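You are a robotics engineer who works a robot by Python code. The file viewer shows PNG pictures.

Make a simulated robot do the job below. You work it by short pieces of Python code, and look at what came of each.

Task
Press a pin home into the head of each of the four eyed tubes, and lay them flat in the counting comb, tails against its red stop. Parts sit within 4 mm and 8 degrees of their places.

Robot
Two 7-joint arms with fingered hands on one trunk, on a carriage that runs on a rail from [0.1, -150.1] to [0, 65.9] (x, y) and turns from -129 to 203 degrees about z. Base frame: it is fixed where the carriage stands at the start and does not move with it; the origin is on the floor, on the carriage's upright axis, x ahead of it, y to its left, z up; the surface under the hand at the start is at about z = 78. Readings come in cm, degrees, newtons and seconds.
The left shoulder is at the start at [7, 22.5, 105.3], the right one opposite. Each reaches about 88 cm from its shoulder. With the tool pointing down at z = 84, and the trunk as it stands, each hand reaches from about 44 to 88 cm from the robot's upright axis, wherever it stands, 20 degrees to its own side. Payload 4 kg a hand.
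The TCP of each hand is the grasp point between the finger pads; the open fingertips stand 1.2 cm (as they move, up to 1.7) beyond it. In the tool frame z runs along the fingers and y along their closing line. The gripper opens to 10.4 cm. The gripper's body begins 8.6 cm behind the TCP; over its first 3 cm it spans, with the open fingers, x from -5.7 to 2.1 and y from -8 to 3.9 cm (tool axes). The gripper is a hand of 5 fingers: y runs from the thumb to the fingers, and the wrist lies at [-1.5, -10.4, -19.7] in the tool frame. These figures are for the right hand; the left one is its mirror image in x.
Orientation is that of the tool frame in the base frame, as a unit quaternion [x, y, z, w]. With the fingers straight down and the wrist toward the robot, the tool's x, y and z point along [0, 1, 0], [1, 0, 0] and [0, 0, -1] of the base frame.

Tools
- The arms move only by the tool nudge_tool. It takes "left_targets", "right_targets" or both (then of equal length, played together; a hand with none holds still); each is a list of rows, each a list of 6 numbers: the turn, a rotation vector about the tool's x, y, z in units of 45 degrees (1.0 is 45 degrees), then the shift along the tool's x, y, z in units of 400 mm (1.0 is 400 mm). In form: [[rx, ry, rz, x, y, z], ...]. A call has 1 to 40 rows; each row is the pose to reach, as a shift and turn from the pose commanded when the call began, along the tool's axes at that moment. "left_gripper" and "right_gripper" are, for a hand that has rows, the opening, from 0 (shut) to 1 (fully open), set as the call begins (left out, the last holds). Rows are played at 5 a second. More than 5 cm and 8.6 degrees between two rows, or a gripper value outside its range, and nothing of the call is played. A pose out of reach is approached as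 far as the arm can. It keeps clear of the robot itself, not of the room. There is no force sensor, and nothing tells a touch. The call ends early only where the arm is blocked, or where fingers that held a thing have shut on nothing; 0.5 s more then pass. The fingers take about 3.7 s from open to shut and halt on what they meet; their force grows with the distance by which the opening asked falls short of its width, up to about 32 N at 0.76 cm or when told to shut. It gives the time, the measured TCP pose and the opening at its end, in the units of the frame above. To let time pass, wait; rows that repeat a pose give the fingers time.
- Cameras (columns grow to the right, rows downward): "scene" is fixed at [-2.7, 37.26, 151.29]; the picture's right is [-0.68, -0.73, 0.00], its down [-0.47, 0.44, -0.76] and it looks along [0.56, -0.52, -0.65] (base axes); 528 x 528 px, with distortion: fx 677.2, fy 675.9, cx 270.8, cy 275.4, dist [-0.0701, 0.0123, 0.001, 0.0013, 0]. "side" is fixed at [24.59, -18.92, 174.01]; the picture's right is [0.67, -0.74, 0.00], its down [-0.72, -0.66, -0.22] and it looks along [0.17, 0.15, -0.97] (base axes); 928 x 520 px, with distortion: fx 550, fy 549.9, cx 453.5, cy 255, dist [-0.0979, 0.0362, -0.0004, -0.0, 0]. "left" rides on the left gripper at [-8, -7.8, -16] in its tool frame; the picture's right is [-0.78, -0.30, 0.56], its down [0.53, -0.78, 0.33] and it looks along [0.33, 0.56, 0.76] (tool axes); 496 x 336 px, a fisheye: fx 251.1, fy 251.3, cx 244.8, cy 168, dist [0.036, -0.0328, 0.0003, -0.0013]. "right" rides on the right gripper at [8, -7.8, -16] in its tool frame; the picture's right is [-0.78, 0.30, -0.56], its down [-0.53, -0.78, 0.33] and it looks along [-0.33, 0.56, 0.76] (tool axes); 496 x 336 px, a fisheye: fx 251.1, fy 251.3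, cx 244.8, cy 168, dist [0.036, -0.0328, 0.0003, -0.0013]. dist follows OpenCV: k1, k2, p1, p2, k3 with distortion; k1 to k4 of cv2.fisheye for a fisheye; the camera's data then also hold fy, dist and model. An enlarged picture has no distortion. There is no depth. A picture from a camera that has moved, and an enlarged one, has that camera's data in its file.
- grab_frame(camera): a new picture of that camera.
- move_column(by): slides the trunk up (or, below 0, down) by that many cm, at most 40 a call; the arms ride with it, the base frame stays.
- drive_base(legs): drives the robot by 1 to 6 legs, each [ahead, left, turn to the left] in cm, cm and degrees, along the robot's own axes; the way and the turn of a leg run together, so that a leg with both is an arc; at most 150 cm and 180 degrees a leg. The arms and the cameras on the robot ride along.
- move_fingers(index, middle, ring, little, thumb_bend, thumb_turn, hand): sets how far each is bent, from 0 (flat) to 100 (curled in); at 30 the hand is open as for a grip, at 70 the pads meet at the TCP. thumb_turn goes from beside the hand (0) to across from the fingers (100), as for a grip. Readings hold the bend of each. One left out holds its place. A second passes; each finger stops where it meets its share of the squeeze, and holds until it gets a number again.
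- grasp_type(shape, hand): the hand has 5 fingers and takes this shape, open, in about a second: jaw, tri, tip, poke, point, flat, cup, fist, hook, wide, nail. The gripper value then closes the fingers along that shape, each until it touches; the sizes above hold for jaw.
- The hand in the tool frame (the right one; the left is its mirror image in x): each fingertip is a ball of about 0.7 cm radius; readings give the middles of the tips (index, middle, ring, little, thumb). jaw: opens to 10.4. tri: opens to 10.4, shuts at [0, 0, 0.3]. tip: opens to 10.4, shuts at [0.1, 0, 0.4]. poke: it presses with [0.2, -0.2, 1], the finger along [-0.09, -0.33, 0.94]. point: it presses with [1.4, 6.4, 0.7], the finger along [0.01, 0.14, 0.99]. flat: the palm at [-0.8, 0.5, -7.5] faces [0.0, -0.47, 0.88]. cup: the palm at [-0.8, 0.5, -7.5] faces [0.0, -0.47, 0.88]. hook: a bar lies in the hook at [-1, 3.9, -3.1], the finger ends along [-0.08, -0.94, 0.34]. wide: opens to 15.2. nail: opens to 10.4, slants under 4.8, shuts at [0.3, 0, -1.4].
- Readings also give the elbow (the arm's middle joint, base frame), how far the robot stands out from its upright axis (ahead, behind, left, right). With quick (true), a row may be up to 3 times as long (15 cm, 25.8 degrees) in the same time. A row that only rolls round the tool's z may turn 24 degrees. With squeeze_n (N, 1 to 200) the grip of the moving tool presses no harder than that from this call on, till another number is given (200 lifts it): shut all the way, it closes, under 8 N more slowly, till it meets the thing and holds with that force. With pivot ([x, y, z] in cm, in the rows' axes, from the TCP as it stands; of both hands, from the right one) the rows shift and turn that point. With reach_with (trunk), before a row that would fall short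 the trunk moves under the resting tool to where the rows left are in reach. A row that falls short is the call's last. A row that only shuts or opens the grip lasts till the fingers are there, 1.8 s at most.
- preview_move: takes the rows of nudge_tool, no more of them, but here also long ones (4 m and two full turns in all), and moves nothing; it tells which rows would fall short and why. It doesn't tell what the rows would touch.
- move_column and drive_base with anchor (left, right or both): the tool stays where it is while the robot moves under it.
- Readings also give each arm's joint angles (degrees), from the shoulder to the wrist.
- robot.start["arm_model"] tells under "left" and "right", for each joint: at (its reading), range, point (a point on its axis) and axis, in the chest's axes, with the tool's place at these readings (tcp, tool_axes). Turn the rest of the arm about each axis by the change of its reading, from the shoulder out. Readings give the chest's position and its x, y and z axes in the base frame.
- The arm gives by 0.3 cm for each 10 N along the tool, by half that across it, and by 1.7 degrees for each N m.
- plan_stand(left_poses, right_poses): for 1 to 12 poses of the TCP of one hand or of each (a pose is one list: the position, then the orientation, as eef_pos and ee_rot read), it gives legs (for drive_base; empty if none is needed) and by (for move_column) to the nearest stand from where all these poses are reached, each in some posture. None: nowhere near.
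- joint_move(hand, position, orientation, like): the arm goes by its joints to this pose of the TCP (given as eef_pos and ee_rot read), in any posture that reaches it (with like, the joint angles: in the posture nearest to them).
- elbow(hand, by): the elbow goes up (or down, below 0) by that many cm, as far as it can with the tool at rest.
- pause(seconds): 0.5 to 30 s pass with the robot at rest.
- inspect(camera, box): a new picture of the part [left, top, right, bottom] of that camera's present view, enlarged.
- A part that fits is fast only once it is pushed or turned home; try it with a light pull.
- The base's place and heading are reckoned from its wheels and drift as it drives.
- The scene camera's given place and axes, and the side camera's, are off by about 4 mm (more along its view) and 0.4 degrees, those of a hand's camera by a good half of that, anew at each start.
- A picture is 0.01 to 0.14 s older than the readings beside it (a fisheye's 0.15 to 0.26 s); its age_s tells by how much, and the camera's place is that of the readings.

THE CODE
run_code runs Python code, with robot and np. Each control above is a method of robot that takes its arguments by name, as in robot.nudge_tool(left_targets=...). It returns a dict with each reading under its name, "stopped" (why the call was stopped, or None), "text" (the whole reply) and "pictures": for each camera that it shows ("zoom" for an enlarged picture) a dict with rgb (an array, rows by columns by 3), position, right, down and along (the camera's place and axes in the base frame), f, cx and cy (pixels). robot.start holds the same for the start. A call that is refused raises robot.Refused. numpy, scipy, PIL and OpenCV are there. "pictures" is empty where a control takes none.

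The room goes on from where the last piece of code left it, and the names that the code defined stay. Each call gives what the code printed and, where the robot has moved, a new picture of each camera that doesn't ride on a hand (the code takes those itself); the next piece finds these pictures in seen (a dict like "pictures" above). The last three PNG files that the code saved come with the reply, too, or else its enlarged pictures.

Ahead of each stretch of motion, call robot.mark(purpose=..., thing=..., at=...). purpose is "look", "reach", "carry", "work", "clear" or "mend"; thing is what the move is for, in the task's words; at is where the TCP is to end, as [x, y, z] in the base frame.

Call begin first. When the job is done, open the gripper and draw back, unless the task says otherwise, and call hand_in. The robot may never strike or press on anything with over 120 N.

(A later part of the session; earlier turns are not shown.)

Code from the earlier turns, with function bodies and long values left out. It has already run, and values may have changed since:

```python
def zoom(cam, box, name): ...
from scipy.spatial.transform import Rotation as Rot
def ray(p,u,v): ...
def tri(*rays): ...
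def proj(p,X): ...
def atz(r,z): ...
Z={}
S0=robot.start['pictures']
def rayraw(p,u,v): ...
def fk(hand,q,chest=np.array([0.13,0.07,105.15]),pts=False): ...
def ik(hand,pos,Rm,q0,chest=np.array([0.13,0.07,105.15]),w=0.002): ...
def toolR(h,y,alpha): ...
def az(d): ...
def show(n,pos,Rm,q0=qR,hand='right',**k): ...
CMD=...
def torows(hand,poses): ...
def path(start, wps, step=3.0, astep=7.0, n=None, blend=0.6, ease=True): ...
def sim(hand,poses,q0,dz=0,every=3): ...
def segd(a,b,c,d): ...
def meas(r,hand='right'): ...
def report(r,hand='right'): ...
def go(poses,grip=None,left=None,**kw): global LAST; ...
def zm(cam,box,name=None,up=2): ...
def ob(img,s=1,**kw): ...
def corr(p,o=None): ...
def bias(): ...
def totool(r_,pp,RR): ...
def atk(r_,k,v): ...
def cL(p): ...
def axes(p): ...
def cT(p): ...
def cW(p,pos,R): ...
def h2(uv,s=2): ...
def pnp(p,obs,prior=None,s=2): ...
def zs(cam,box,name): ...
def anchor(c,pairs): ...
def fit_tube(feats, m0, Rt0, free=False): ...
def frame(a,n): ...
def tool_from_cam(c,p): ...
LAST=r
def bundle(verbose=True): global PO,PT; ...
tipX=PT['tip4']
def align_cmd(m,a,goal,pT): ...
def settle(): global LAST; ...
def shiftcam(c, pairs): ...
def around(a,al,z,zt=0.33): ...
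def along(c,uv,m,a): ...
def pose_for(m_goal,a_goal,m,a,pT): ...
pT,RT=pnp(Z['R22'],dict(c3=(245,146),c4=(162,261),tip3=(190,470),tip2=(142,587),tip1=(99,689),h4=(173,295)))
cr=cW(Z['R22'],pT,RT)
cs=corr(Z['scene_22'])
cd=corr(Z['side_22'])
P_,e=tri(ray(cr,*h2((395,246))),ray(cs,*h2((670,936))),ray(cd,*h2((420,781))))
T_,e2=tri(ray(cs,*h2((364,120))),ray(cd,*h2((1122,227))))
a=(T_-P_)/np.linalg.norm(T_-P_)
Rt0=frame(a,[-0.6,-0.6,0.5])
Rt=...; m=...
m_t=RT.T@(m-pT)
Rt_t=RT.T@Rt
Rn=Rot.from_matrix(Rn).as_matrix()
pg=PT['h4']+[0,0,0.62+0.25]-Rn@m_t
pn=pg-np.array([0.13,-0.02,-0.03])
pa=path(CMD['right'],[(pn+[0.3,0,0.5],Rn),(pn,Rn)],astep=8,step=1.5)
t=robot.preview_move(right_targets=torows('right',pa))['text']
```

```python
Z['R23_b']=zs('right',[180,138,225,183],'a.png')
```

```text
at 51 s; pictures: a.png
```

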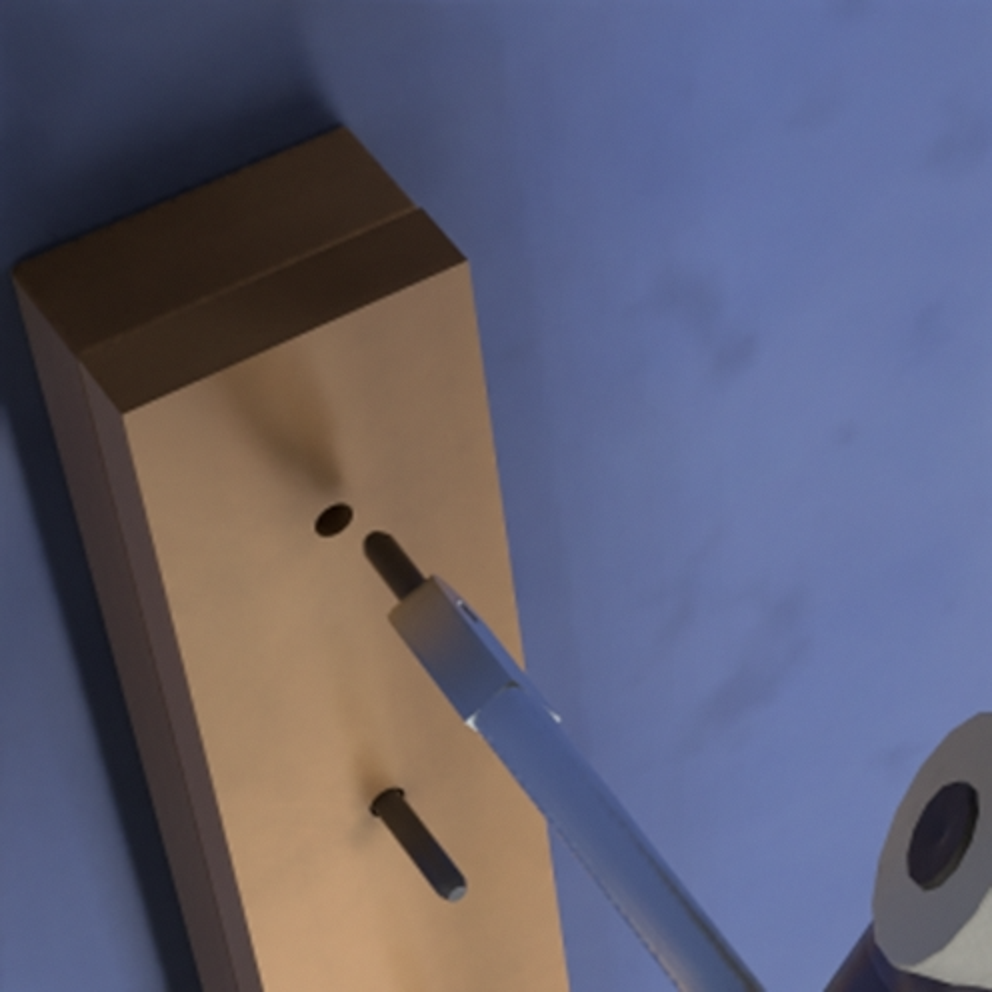

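```python
HS={4:(527,712)}
def pin_vs_hole(pr,ps,uvr_h,uvr_p,uvs_h,uvs_p,k):
    cr=shiftcam(cW(pr,*CMD['right']),[(PT['h%d'%k],uvr_h)]);cs=shiftcam(corr(ps),[(PT['h%d'%k],uvs_h)])
    X,e=tri(ray(cr,*h2(uvr_p)),ray(cs,*h2(uvs_p)));d=X-PT['h%d'%k];print('pin end - hole',d,e);return d
d=pin_vs_hole(Z['R23_b'],Z['scene_23b'],(333.5,520),(373,538),HS[4],(568,655),4)
r=go([(CMD['right'][0]-d+[0,0,0.1],Rn)]);settle()
Z['R24_b']=zs('right',[180,138,225,183],'a.png')
Z['scene_24b']=zs('scene',[348,338,374,364],'c.png')
```

```text
shift [ 0.069 -0.    -0.026] [array([ 0., -0.])]
shift [ 0.007  0.007 -0.002] [array([-0.2, -0.2])]
pin end - hole [-0.099 -0.124  0.39 ] [0.004838993147058228, 0.004838993147045483]
right t 51.5 stopped None pos [ 37.23 -18.35  87.04] err [0.035 0.057 0.053] rot err [ 0.028  0.259 -0.042] w 0.53
  q [100.7, 72.1, -123.9, 122.2, -56.8, 55.9, -8.5] elbow [19.08, -54.18, 116.22] chest [-0.1, -0.08, 115.33] tips [[0.81, 0.63, 0.26], [-0.92, 0.6, 0.26], [0.12, -0.41, 0.12]] [71.0, 71.0, 100.0, 100.0, 73.0, 100.0]
right t 52.0 stopped None pos [ 37.24 -18.34  87.02] err [0.045 0.067 0.033] rot err [ 0.028  0.259 -0.042] w 0.53
  q [100.6, 72.0, -123.9, 122.1, -56.8, 55.8, -8.5] elbow [19.0, -54.2, 116.47] chest [-0.11, -0.09, 115.33] tips [[0.81, 0.63, 0.26], [-0.92, 0.6, 0.26], [0.12, -0.41, 0.12]] [71.0, 71.0, 100.0, 100.0, 73.0, 100.0]
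at 52 s; pictures: scene, side, a.png, c.png
```

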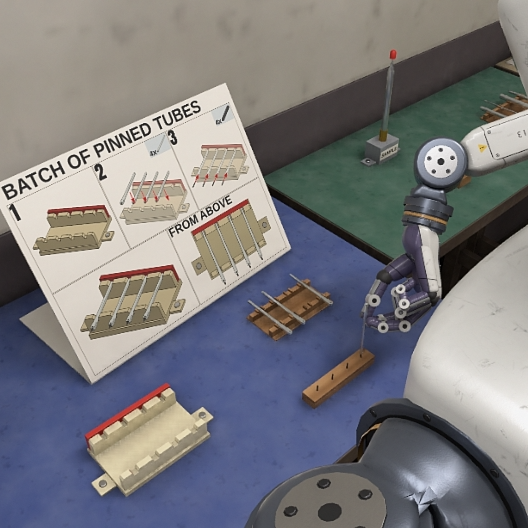

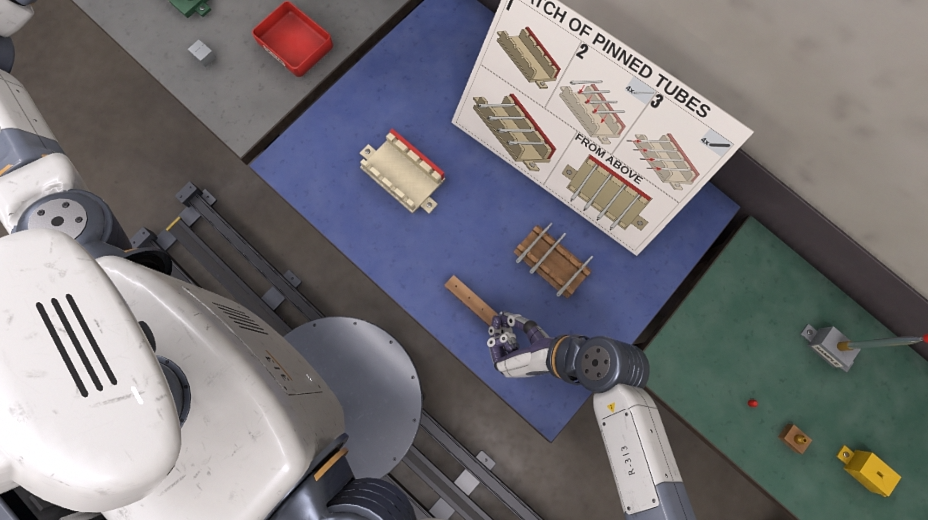

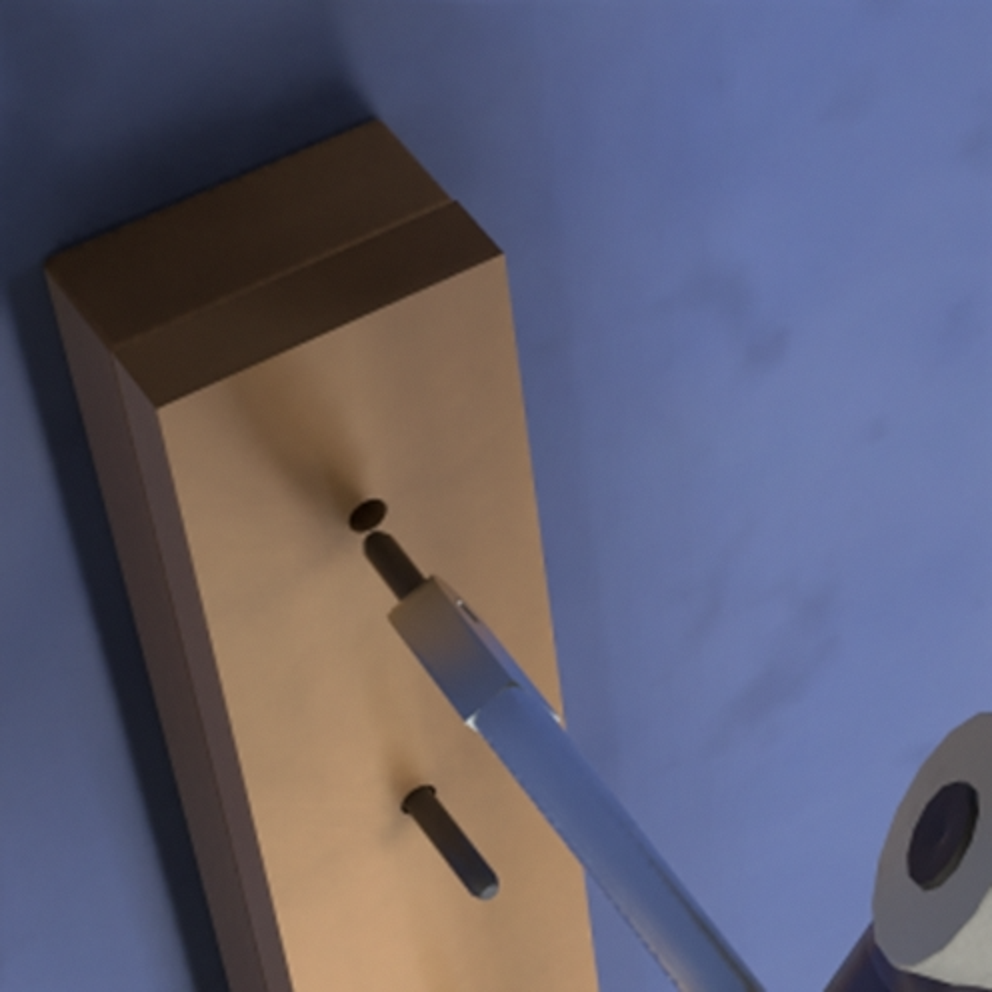

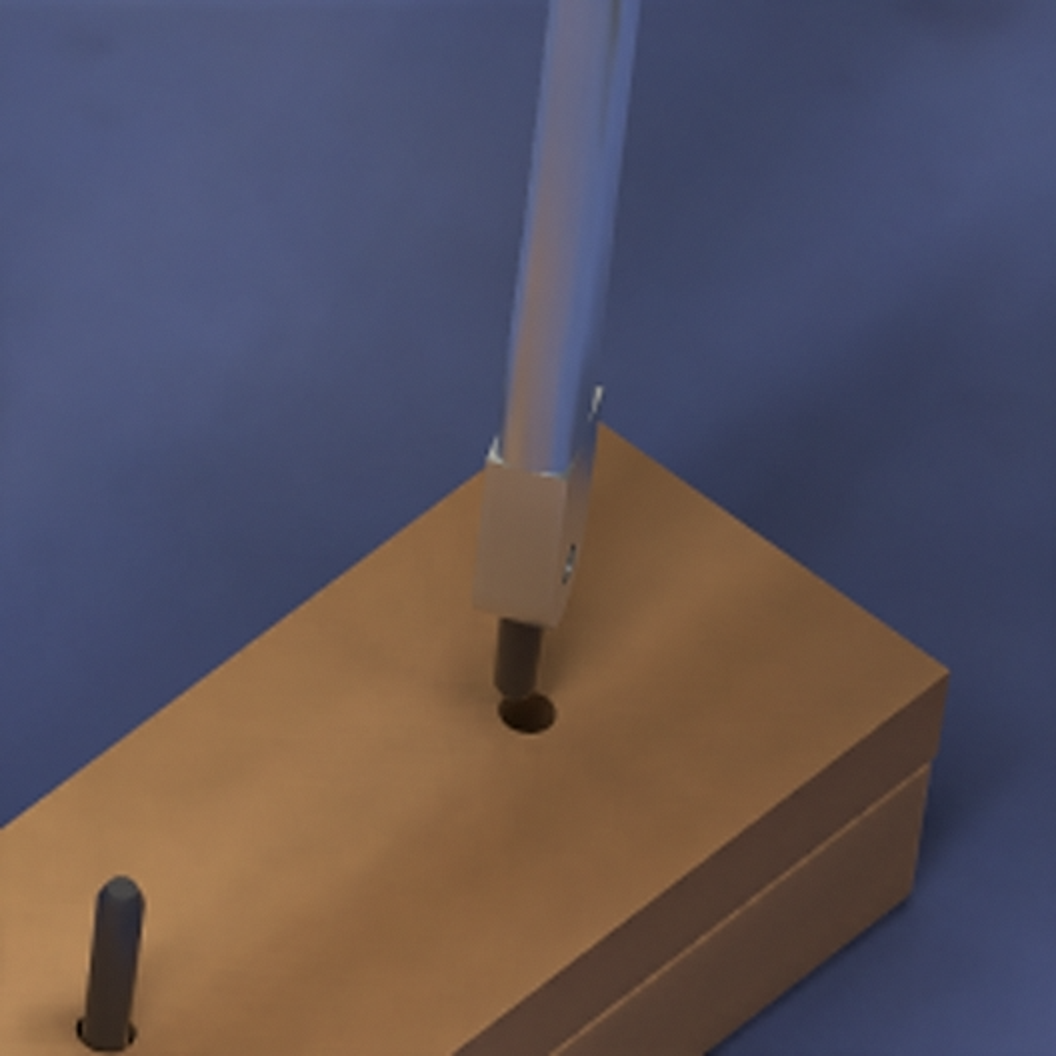

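```python
d=pin_vs_hole(Z['R24_b'],Z['scene_24b'],(367.5,515),(373,538),HS[4],(513.5,692),4)
p0=CMD['right'][0]-np.r_[d[:2]*0.7,0]
r=go([(p0-[0,0,0.05],Rn),(p0-[0,0,d[2]],Rn),(p0-[0,0,d[2]+0.12],Rn)]);settle()
Z['R25_b']=zs('right',[180,138,225,183],'a.png')
Z['scene_25b']=zs('scene',[348,338,374,364],'c.png')
```

```text
shift [0.112 0.056 0.02 ] [array([0., 0.])]
shift [ 0.007  0.007 -0.002] [array([-0.2, -0.2])]
pin end - hole [0.048 0.06  0.146] [0.0010592992647332356, 0.0010592992647246318]
right t 53.0 stopped None pos [ 37.12 -18.45  86.64] err [-0.041 -0.    -0.081] rot err [ 0.028  0.259 -0.042] w 0.53
  q [100.2, 71.9, -124.0, 122.0, -57.0, 55.5, -8.8] elbow [18.89, -54.49, 116.4] chest [-0.1, -0.09, 115.33] tips [[0.81, 0.63, 0.26], [-0.92, 0.6, 0.26], [0.12, -0.41, 0.12]] [71.0, 71.0, 100.0, 100.0, 73.0, 100.0]
right t 53.5 stopped None pos [ 37.13 -18.46  86.65] err [-0.031 -0.01  -0.071] rot err [ 0.028  0.259 -0.042] w 0.53
  q [100.2, 71.9, -123.9, 122.0, -57.0, 55.5, -8.7] elbow [18.89, -54.49, 116.4] chest [-0.11, -0.09, 115.33] tips [[0.81, 0.63, 0.26], [-0.92, 0.6, 0.26], [0.12, -0.41, 0.12]] [71.0, 71.0, 100.0, 100.0, 73.0, 100.0]
at 54 s; pictures: scene, side, a.png, c.png
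```

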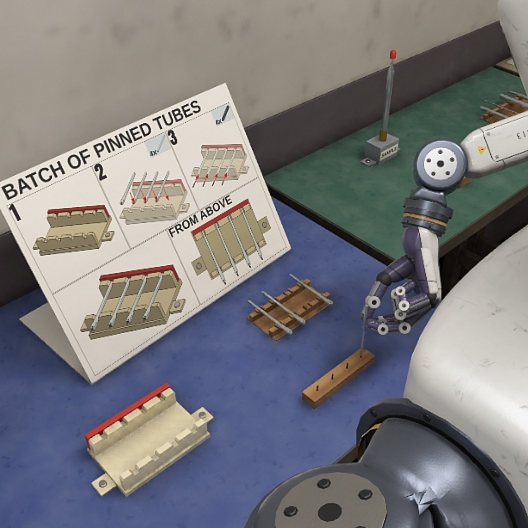

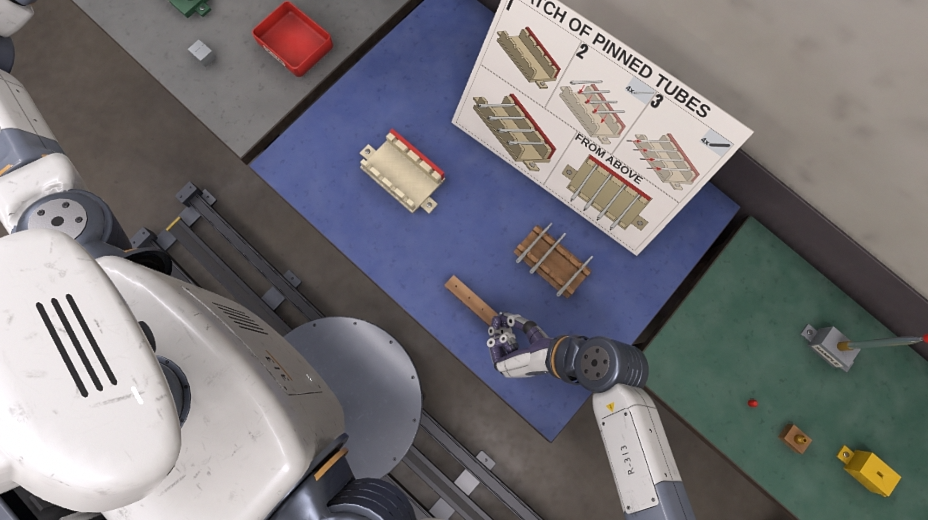

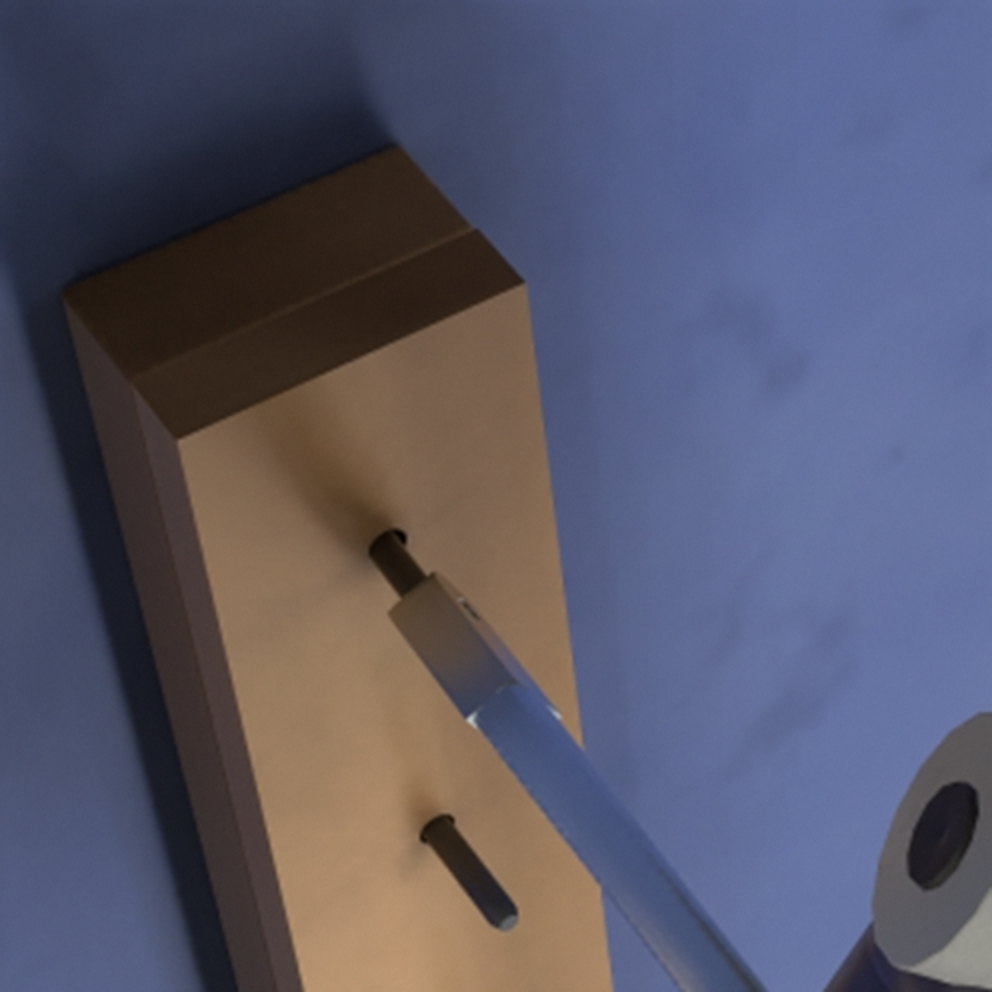

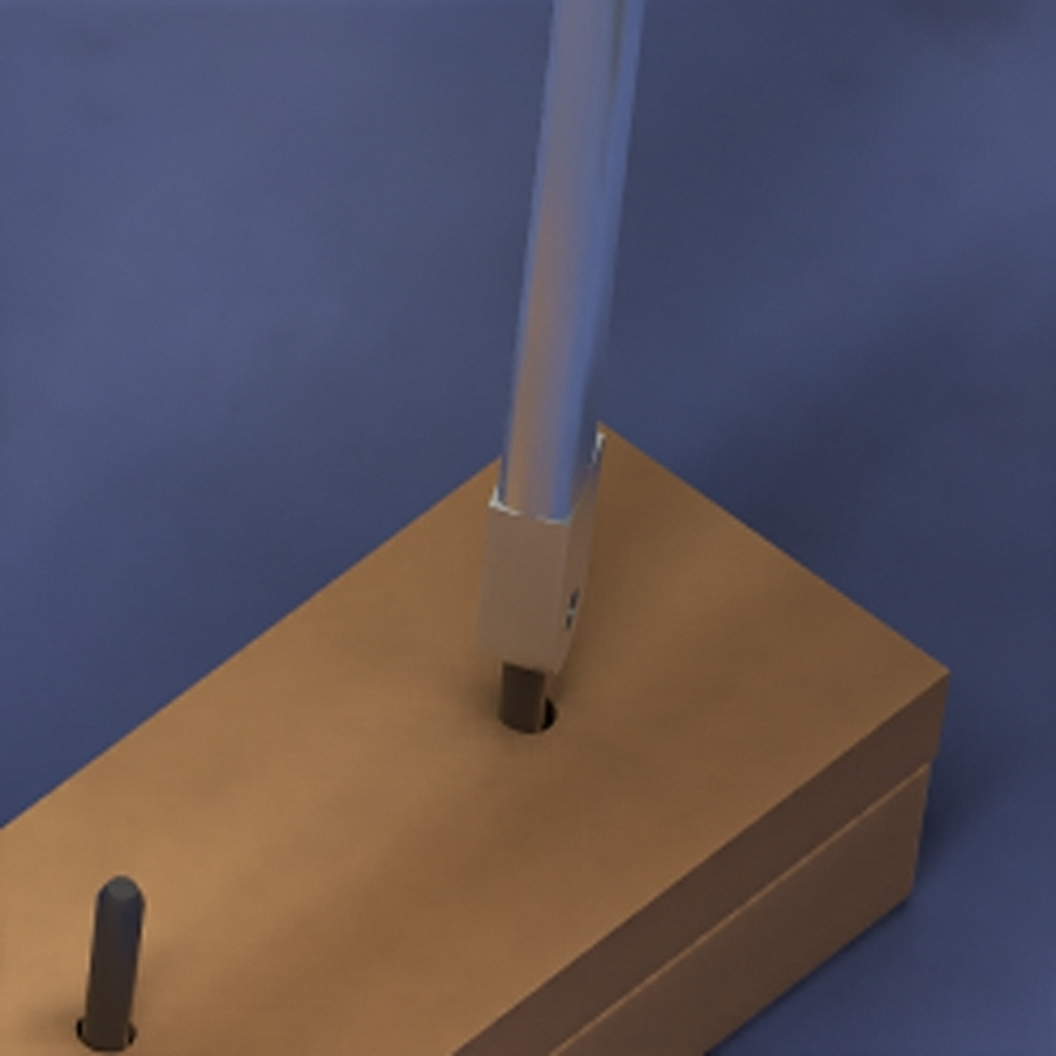

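```python
p0=CMD['right'][0]+[-0.02,-0.02,0]
r=go([(p0-[0,0,0.2],Rn),(p0-[0,0,0.42],Rn)])
ax=np.array([tipX[0]-0.12,tipX[1],0])
hold=(CMD['right'][0].copy(),Rn)
pa=[hold,hold,hold]+path(hold,[around(113,4,85.7,0.7)],astep=7)
t=robot.preview_move(right_targets=torows('right',pa))['text'];print(t)
print([ (p_+R_@np.array([10.3,-8,-16.8])).round(1) for p_,R_ in pa])
q=sim('right',pa,LAST['right_joint angles'],10,2)
_=zs('scene',[325,295,410,385],'b.png')
```

```text
right t 54.3 stopped None pos [ 37.19 -18.47  86.4 ] err [ 0.049 -0.     0.099] rot err [0.041 0.204 0.042] w 0.53
  q [99.6, 71.8, -124.1, 121.8, -57.2, 55.0, -9.2] elbow [19.41, -54.46, 115.93] chest [-0.1, -0.09, 115.33] tips [[0.81, 0.63, 0.26], [-0.92, 0.6, 0.26], [0.12, -0.41, 0.12]] [71.0, 71.0, 100.0, 100.0, 73.0, 100.0]
every row is in reach
right fingertips at the last pose, as now bent (base frame): [[36.3, -17.2, 84.9], [36.3, -17.2, 86.6], [30.7, -20.7, 88.7], [30.4, -21.0, 89.9], [36.6, -18.2, 85.6]]
[array([ 44.2, -37.3,  93.3]), array([ 44.2, -37.3,  93.3]), array([ 44.2, -37.3,  93.3]), array([ 43.5, -37.8,  92.5]), array([ 41.8, -38.6,  90.9]), array([ 40.1, -39.1,  89.3]), array([ 38.3, -39.4,  87.7]), array([ 36.5, -39.5,  86.1]), array([ 34.6, -39.3,  84.6]), array([ 32.8, -38.8,  83.1]), array([ 30.9, -38.1,  81.7]), array([ 29.1, -37.1,  80.3]), array([ 27.3, -35.9,  79.1]), array([ 25.7, -34.5,  78. ]), array([ 24.1, -32.9,  77.1]), array([ 23.4, -32. ,  76.6])]
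1 [ 100.   72. -124.  122.  -57.   55.   -9.] 0.0 tcp [ 37. -18.  86.] elb [ 19. -54. 116.] wr [ 39. -33. 104.] cam [ 43. -35.  94.]
3 [  99.   74. -124.  122.  -56.   54.  -10.] 0.0 tcp [ 37. -18.  86.] elb [ 18. -55. 116.] wr [ 39. -33. 103.] cam [ 42. -36.  93.]
5 [  95.   78. -124.  123.  -48.   46.  -14.] 0.0 tcp [ 37. -18.  86.] elb [ 16. -55. 115.] wr [ 36. -35. 101.] cam [ 39. -37.  91.]
7 [  89.   82. -124.  123.  -36.   39.  -22.] 0.0 tcp [ 37. -18.  86.] elb [ 13. -56. 114.] wr [ 34. -37.  98.] cam [ 36. -38.  88.]
9 [  82.   84. -124.  124.  -19.   33.  -37.] 0.0 tcp [ 37. -18.  86.] elb [ 12. -56. 113.] wr [ 31. -38.  95.] cam [ 33. -37.  85.]
11 [  73.   85. -122.  125.    6.   30.  -58.] 0.0 tcp [ 37. -18.  86.] elb [ 11. -56. 113.] wr [ 28. -37.  93.] cam [ 29. -36.  82.]
13 [  64.   84. -120.  126.   33.   33.  -82.] 0.0 tcp [ 36. -18.  86.] elb [ 11. -56. 112.] wr [ 25. -36.  90.] cam [ 26. -34.  80.]
15 [  58.   82. -120.  127.   50.   38.  -96.] 0.0 tcp [ 36. -18.  86.] elb [ 12. -56. 111.] wr [ 22. -35.  89.] cam [ 24. -31.  79.]
at 54 s; pictures: scene, side, b.png
```

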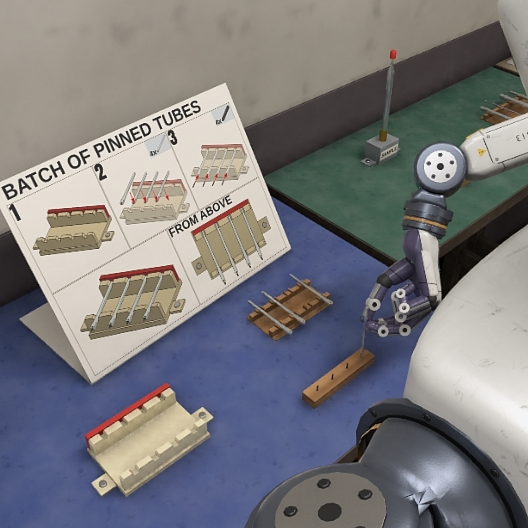

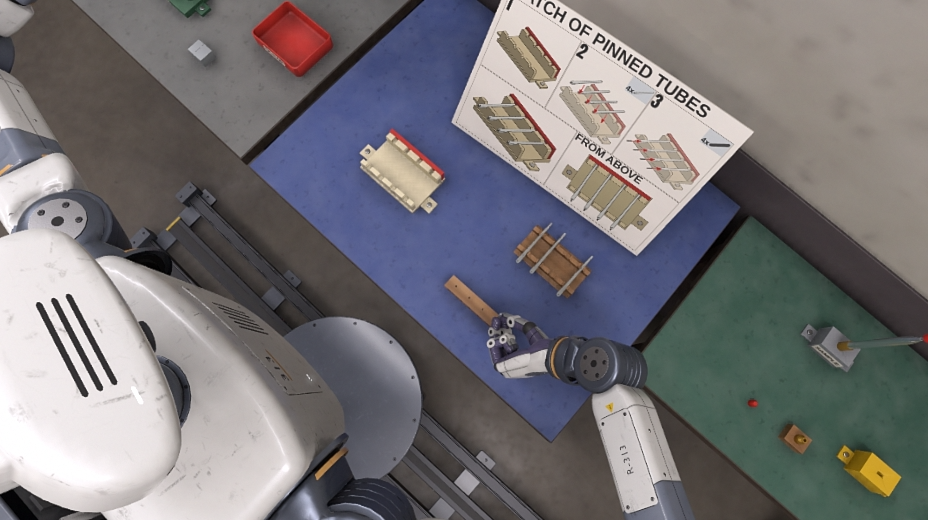

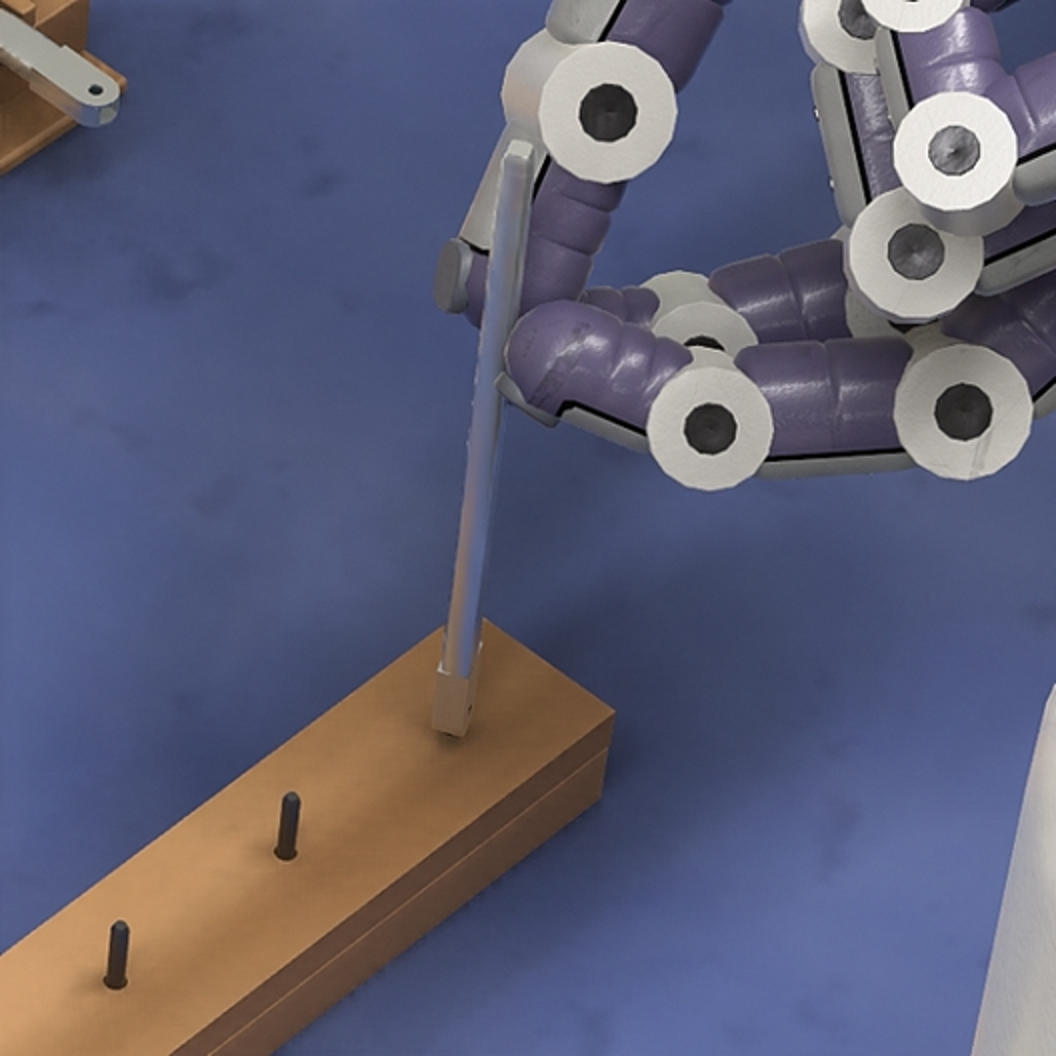

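```python
pa=[hold,hold,hold]+path(hold,[around(117,15,85.9,0.7),around(113,4,85.7,0.7)],astep=7)
robot.mark(purpose='mend',thing='eyed tube slipped in the grip',at=list(map(float,pa[-1][0])))
r=go(pa,grip=0.34);settle()
Z['R26']=zs('right',[140,100,300,260],'a.png')
Z['scene_26']=zs('scene',[330,292,398,366],'b.png')
Z['side_26']=zs('side',[460,295,530,345],'c.png')
```

```text
right t 58.9 stopped None pos [ 36.4  -17.76  85.6 ] err [ 0.079  0.078 -0.149] rot err [0.125 0.164 0.186] w 3.53
  q [54.9, 81.6, -116.5, 126.4, 48.8, 38.0, -94.8] elbow [12.19, -55.86, 110.7] chest [-0.1, -0.1, 115.33] tips [[0.88, 2.46, 0.45], [-0.98, 2.49, 0.4], [0.03, -2.56, 0.36]] [56.0, 56.0, 95.0, 96.0, 57.0, 100.0]
right t 59.4 stopped None pos [ 36.4  -17.74  85.62] err [ 0.079  0.098 -0.129] rot err [-0.034  0.131  0.192] w 3.53
  q [55.0, 81.6, -116.5, 126.5, 48.8, 37.9, -94.7] elbow [12.19, -55.86, 110.7] chest [-0.11, -0.09, 115.33] tips [[0.88, 2.46, 0.45], [-0.98, 2.49, 0.4], [0.03, -2.56, 0.36]] [56.0, 56.0, 95.0, 96.0, 57.0, 100.0]
at 59 s; pictures: scene, side, a.png, b.png, c.png
```

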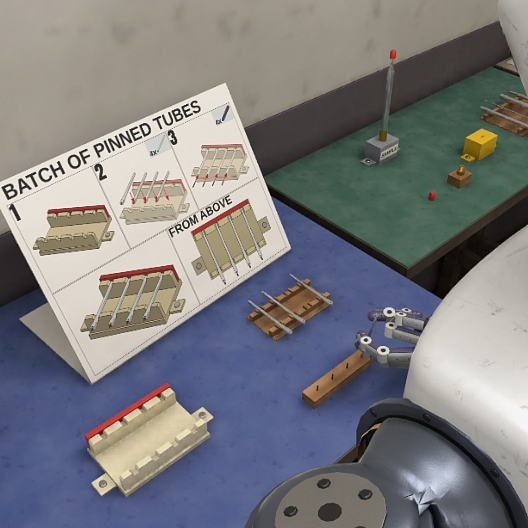

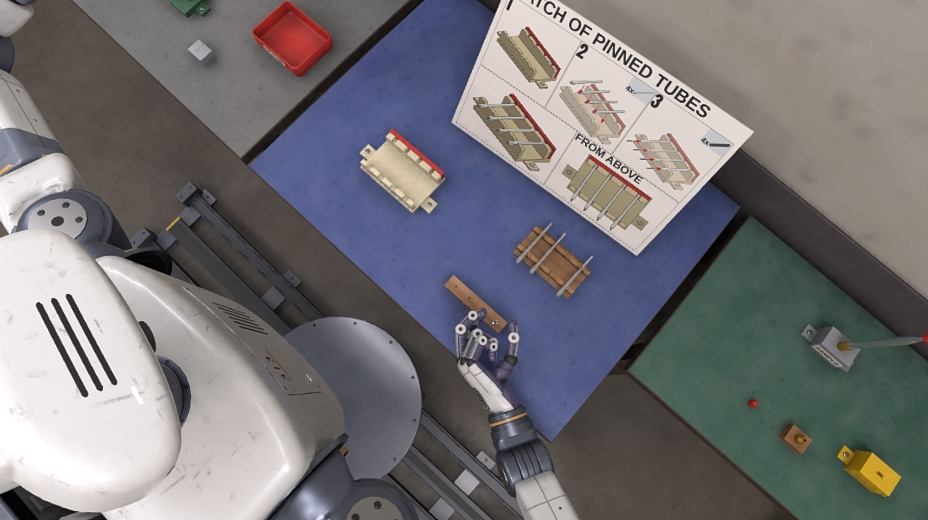

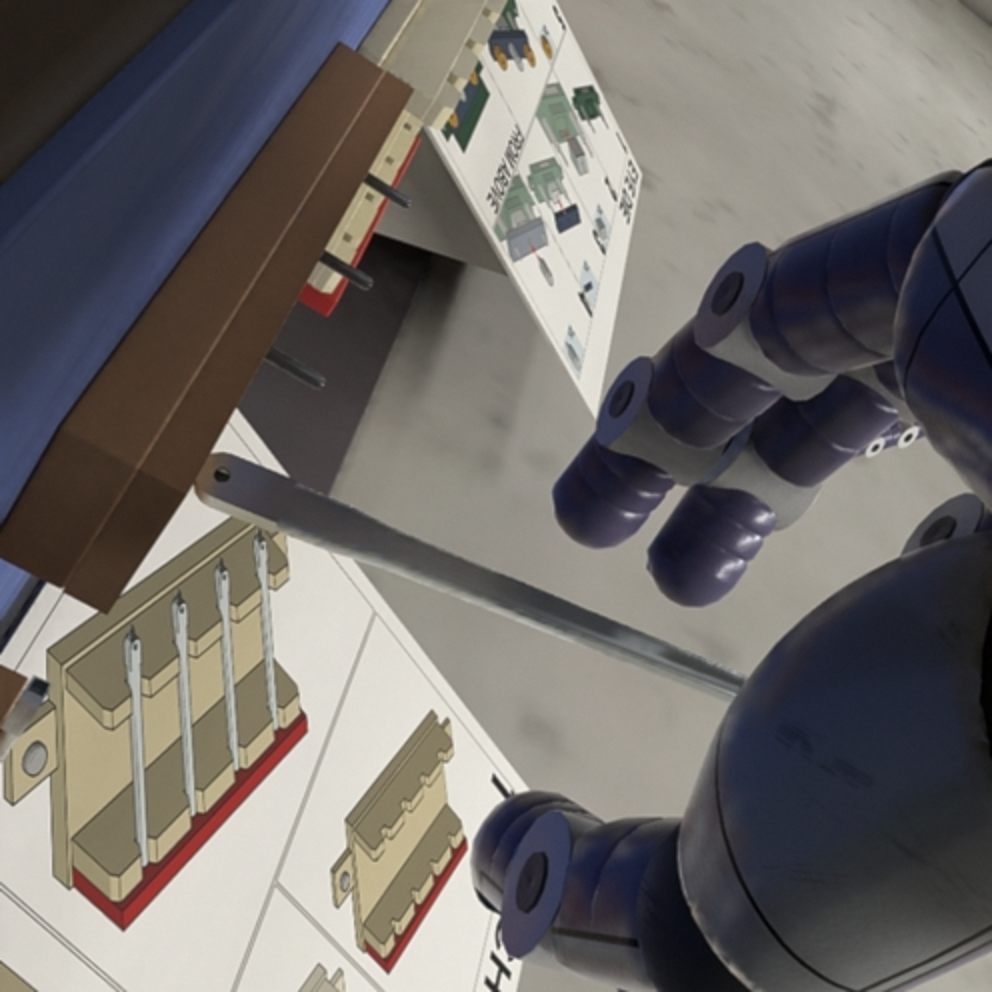

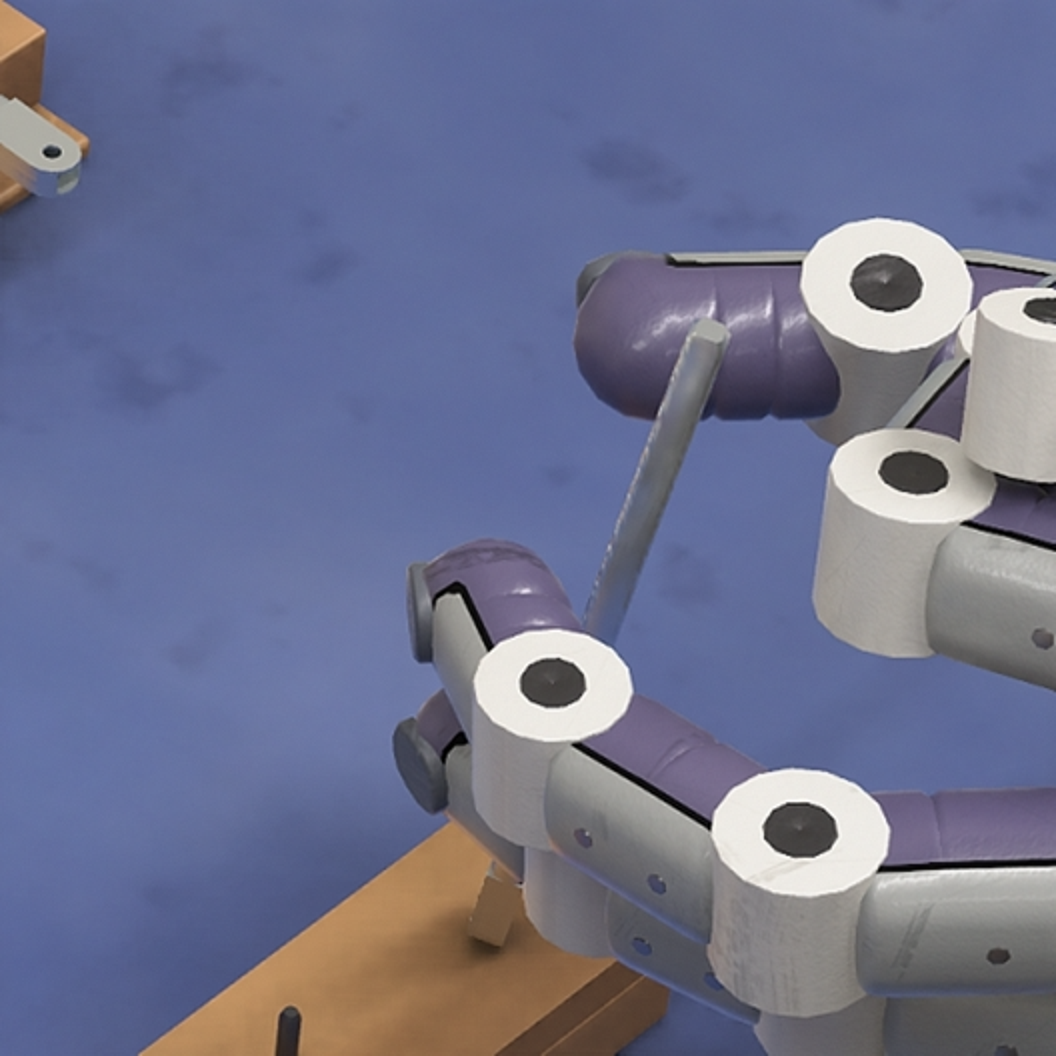

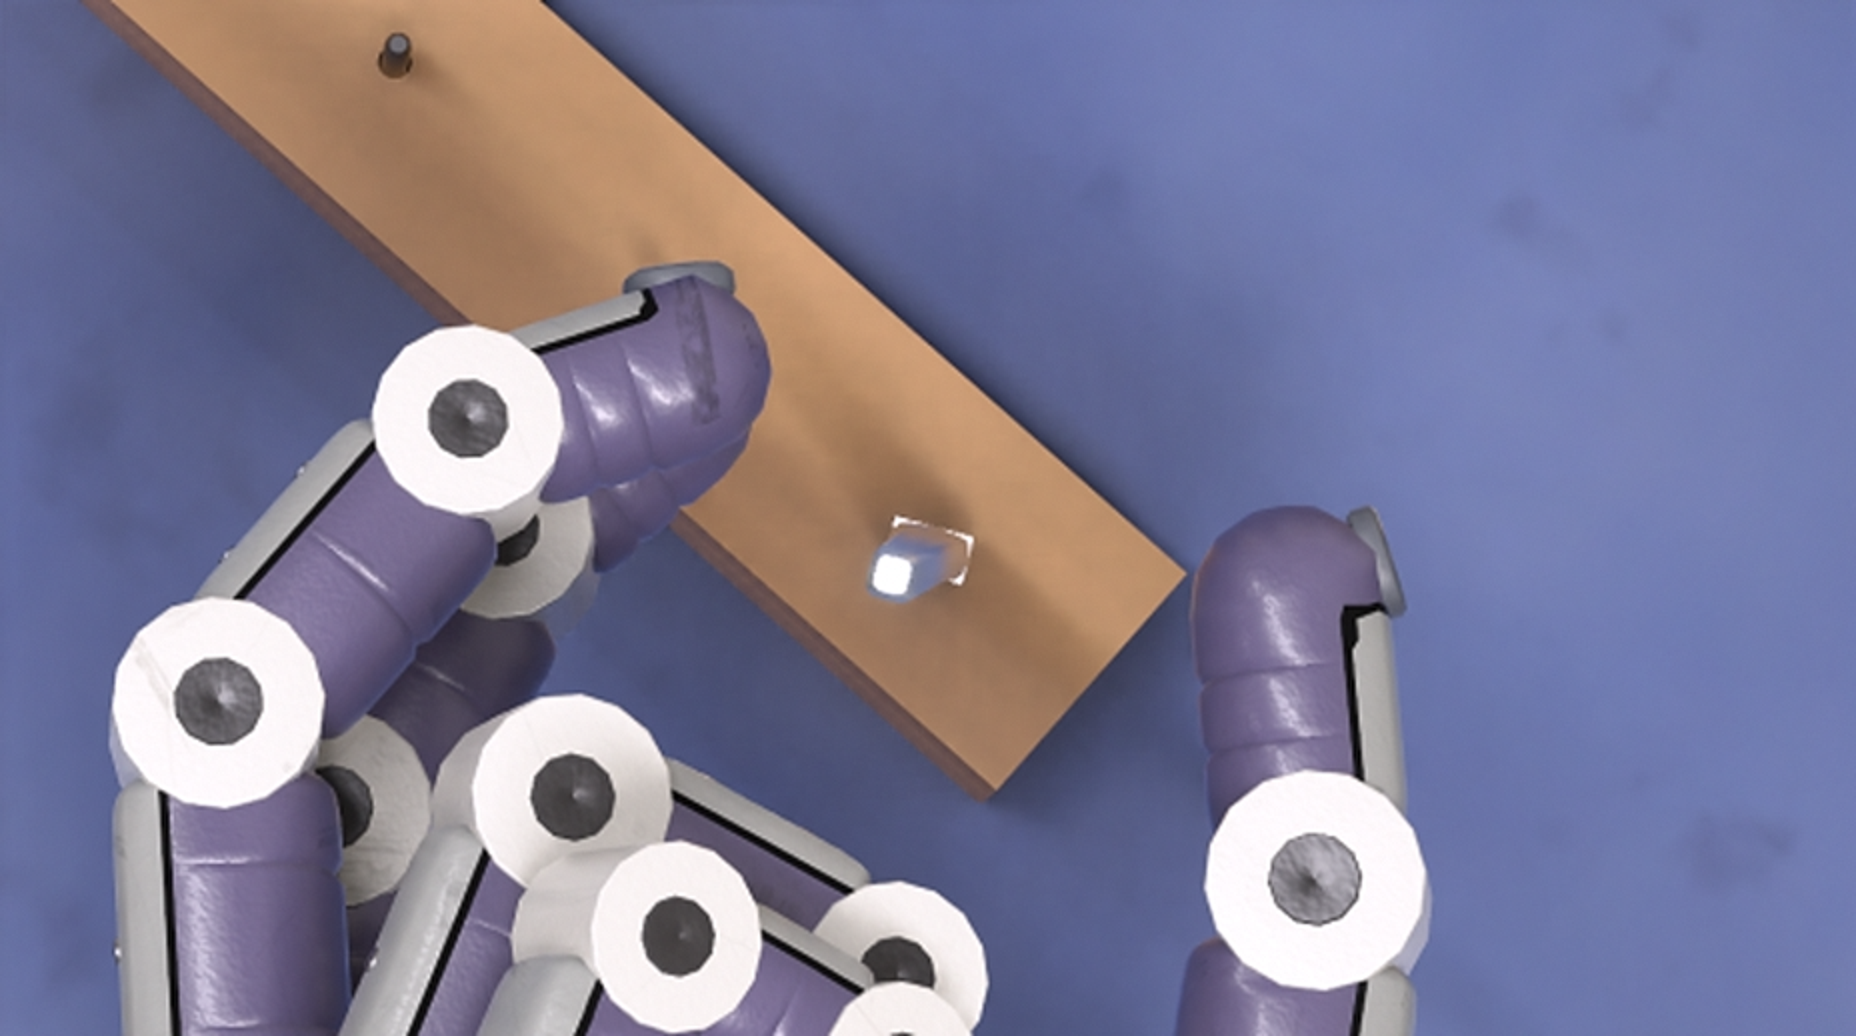

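```python
pT,RT=pnp(Z['R26'],dict(c2=(414,91),c4=(109,613),tip3=(324,383),tip2=(371,286),tip1=(409,203),redR=(327,317)))
cr=cW(Z['R26'],pT,RT);cs=corr(Z['scene_26']);cd=corr(Z['side_26'])
# n toward the hand's front (az 24), w = up x n (az 114)
m,Rt=fit_tube([(cr,'eye',-1,(222,474)),(cr,'line',0,(720,678)),(cs,'tail',0,(712,331)),(cd,'tail',0,(891,575)),(cd,'cor',(1,1),(895,517)),(cd,'cor',(1,-1),(973,537)),(cd,'cor',(-1,-1),(961,584))],PT['h4'],frame([-0.15,0,1],az(27)))
s0=dict(S0['side']);s0['cam']='side';s0=corr(s0);print('edge',atz(rayraw(s0,551,440),78.25),atz(rayraw(s0,249,164),78.25),atz(rayraw(s0,420,322),78.25))
G=m+Rt[:,0]*6.1
for a_ in (112,116):
    Rg=toolR(-Rt[:,0],az(a_),2);pg=G-Rg@np.array([0,-0.04,0.27])
    print(a_,pg,[(pg+Rg@np.array(k)).round(1) for k in ([10.3,-8,-16.8],[9.7,-7.2,-15],[7.7,-6.2,-15.7],[8.3,-9,-14.8],[-1.5,-10.4,-19.7])])
```

```text
pnp [ 0.115 -0.049 -0.055  0.113  0.004  0.282] res 1.1953213361926345
res [ 0.1 -0.1 -0.9 -0.4 -0.  -0.4  0.3  1.1  0.6 -0.8  0.2 -0.3 -0.8] 
mouth [ 37.03  -17.579  79.692] axis [-0.168 -0.002  0.986] n [0.876 0.459 0.15 ]
edge [ 28.5   -37.591  78.25 ] [28.493 35.83  78.25 ] [28.44 -7.95 78.25]
112 [ 35.74  -17.651  85.67 ] [array([ 24.6, -31.4,  73.9]), array([ 25.9, -30. ,  74.7]), array([ 24.6, -29.3,  76.5]), array([ 26.5, -31.6,  76.2]), array([ 21.2, -34.6,  85.4])]
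116 [ 35.745 -17.669  85.671] [array([ 25.6, -32.3,  74.1]), array([ 26.7, -30.8,  74.8]), array([ 25.4, -30.2,  76.6]), array([ 27.5, -32.3,  76.3]), array([ 22.4, -35.6,  85.6])]
at 59 s; pictures: none, as the robot has not moved
```

```python
Rg=toolR(-Rt[:,0],az(114.5),2);pg=G-Rg@np.array([0,-0.04,0.29]);pc=pg-(pT-CMD['right'][0])
pa=path(CMD['right'],[(pc,Rg)],n=3)
t=robot.preview_move(right_targets=torows('right',pa))['text'];print(t)
r=go(pa,grip=0.19);settle()
Z['R27']=zs('right',[140,100,300,260],'a.png')
Z['side_27']=zs('side',[460,295,530,345],'c.png')
cd=corr(Z['side_27']);print([proj(cd,pg+Rg@np.array(LAST['right_fingertips'][i]))*2 for i in (0,1,4)],proj(cd,G)*2)
```

```text
every row is in reach
right fingertips at the last pose, as now bent (base frame): [[35.1, -15.2, 84.7], [34.8, -15.2, 86.5], [30.5, -20.5, 87.6], [29.8, -20.9, 88.7], [36.9, -19.9, 85.9]]
right t 60.5 stopped None pos [ 35.56 -17.66  85.72] err [-0.05  -0.038 -0.003] rot err [-0.125 -0.124 -0.162] w 1.94
  q [53.2, 77.7, -119.7, 122.2, 47.8, 48.3, -106.9] elbow [13.68, -55.63, 109.02] chest [-0.12, -0.09, 115.31] tips [[0.89, 1.68, 0.45], [-0.87, 1.7, 0.39], [-0.01, -1.72, 0.3]] [62.0, 62.0, 95.0, 96.0, 63.0, 100.0]
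right t 61.0 stopped None pos [ 35.55 -17.69  85.67] err [-0.06  -0.068 -0.053] rot err [-0.125 -0.124 -0.162] w 1.97
  q [53.1, 77.7, -119.7, 122.1, 47.7, 48.3, -106.9] elbow [13.6, -55.6, 109.18] chest [-0.11, -0.09, 115.31] tips [[0.91, 1.6, 0.35], [-0.87, 1.7, 0.39], [-0.05, -1.85, 0.37]] [62.0, 63.0, 95.0, 96.0, 62.0, 100.0]
[array([711.386, 494.162]), array([690.599, 481.519]), array([1134.447,  625.383])] [906.685 564.025]
at 61 s; pictures: scene, side, a.png, c.png
```

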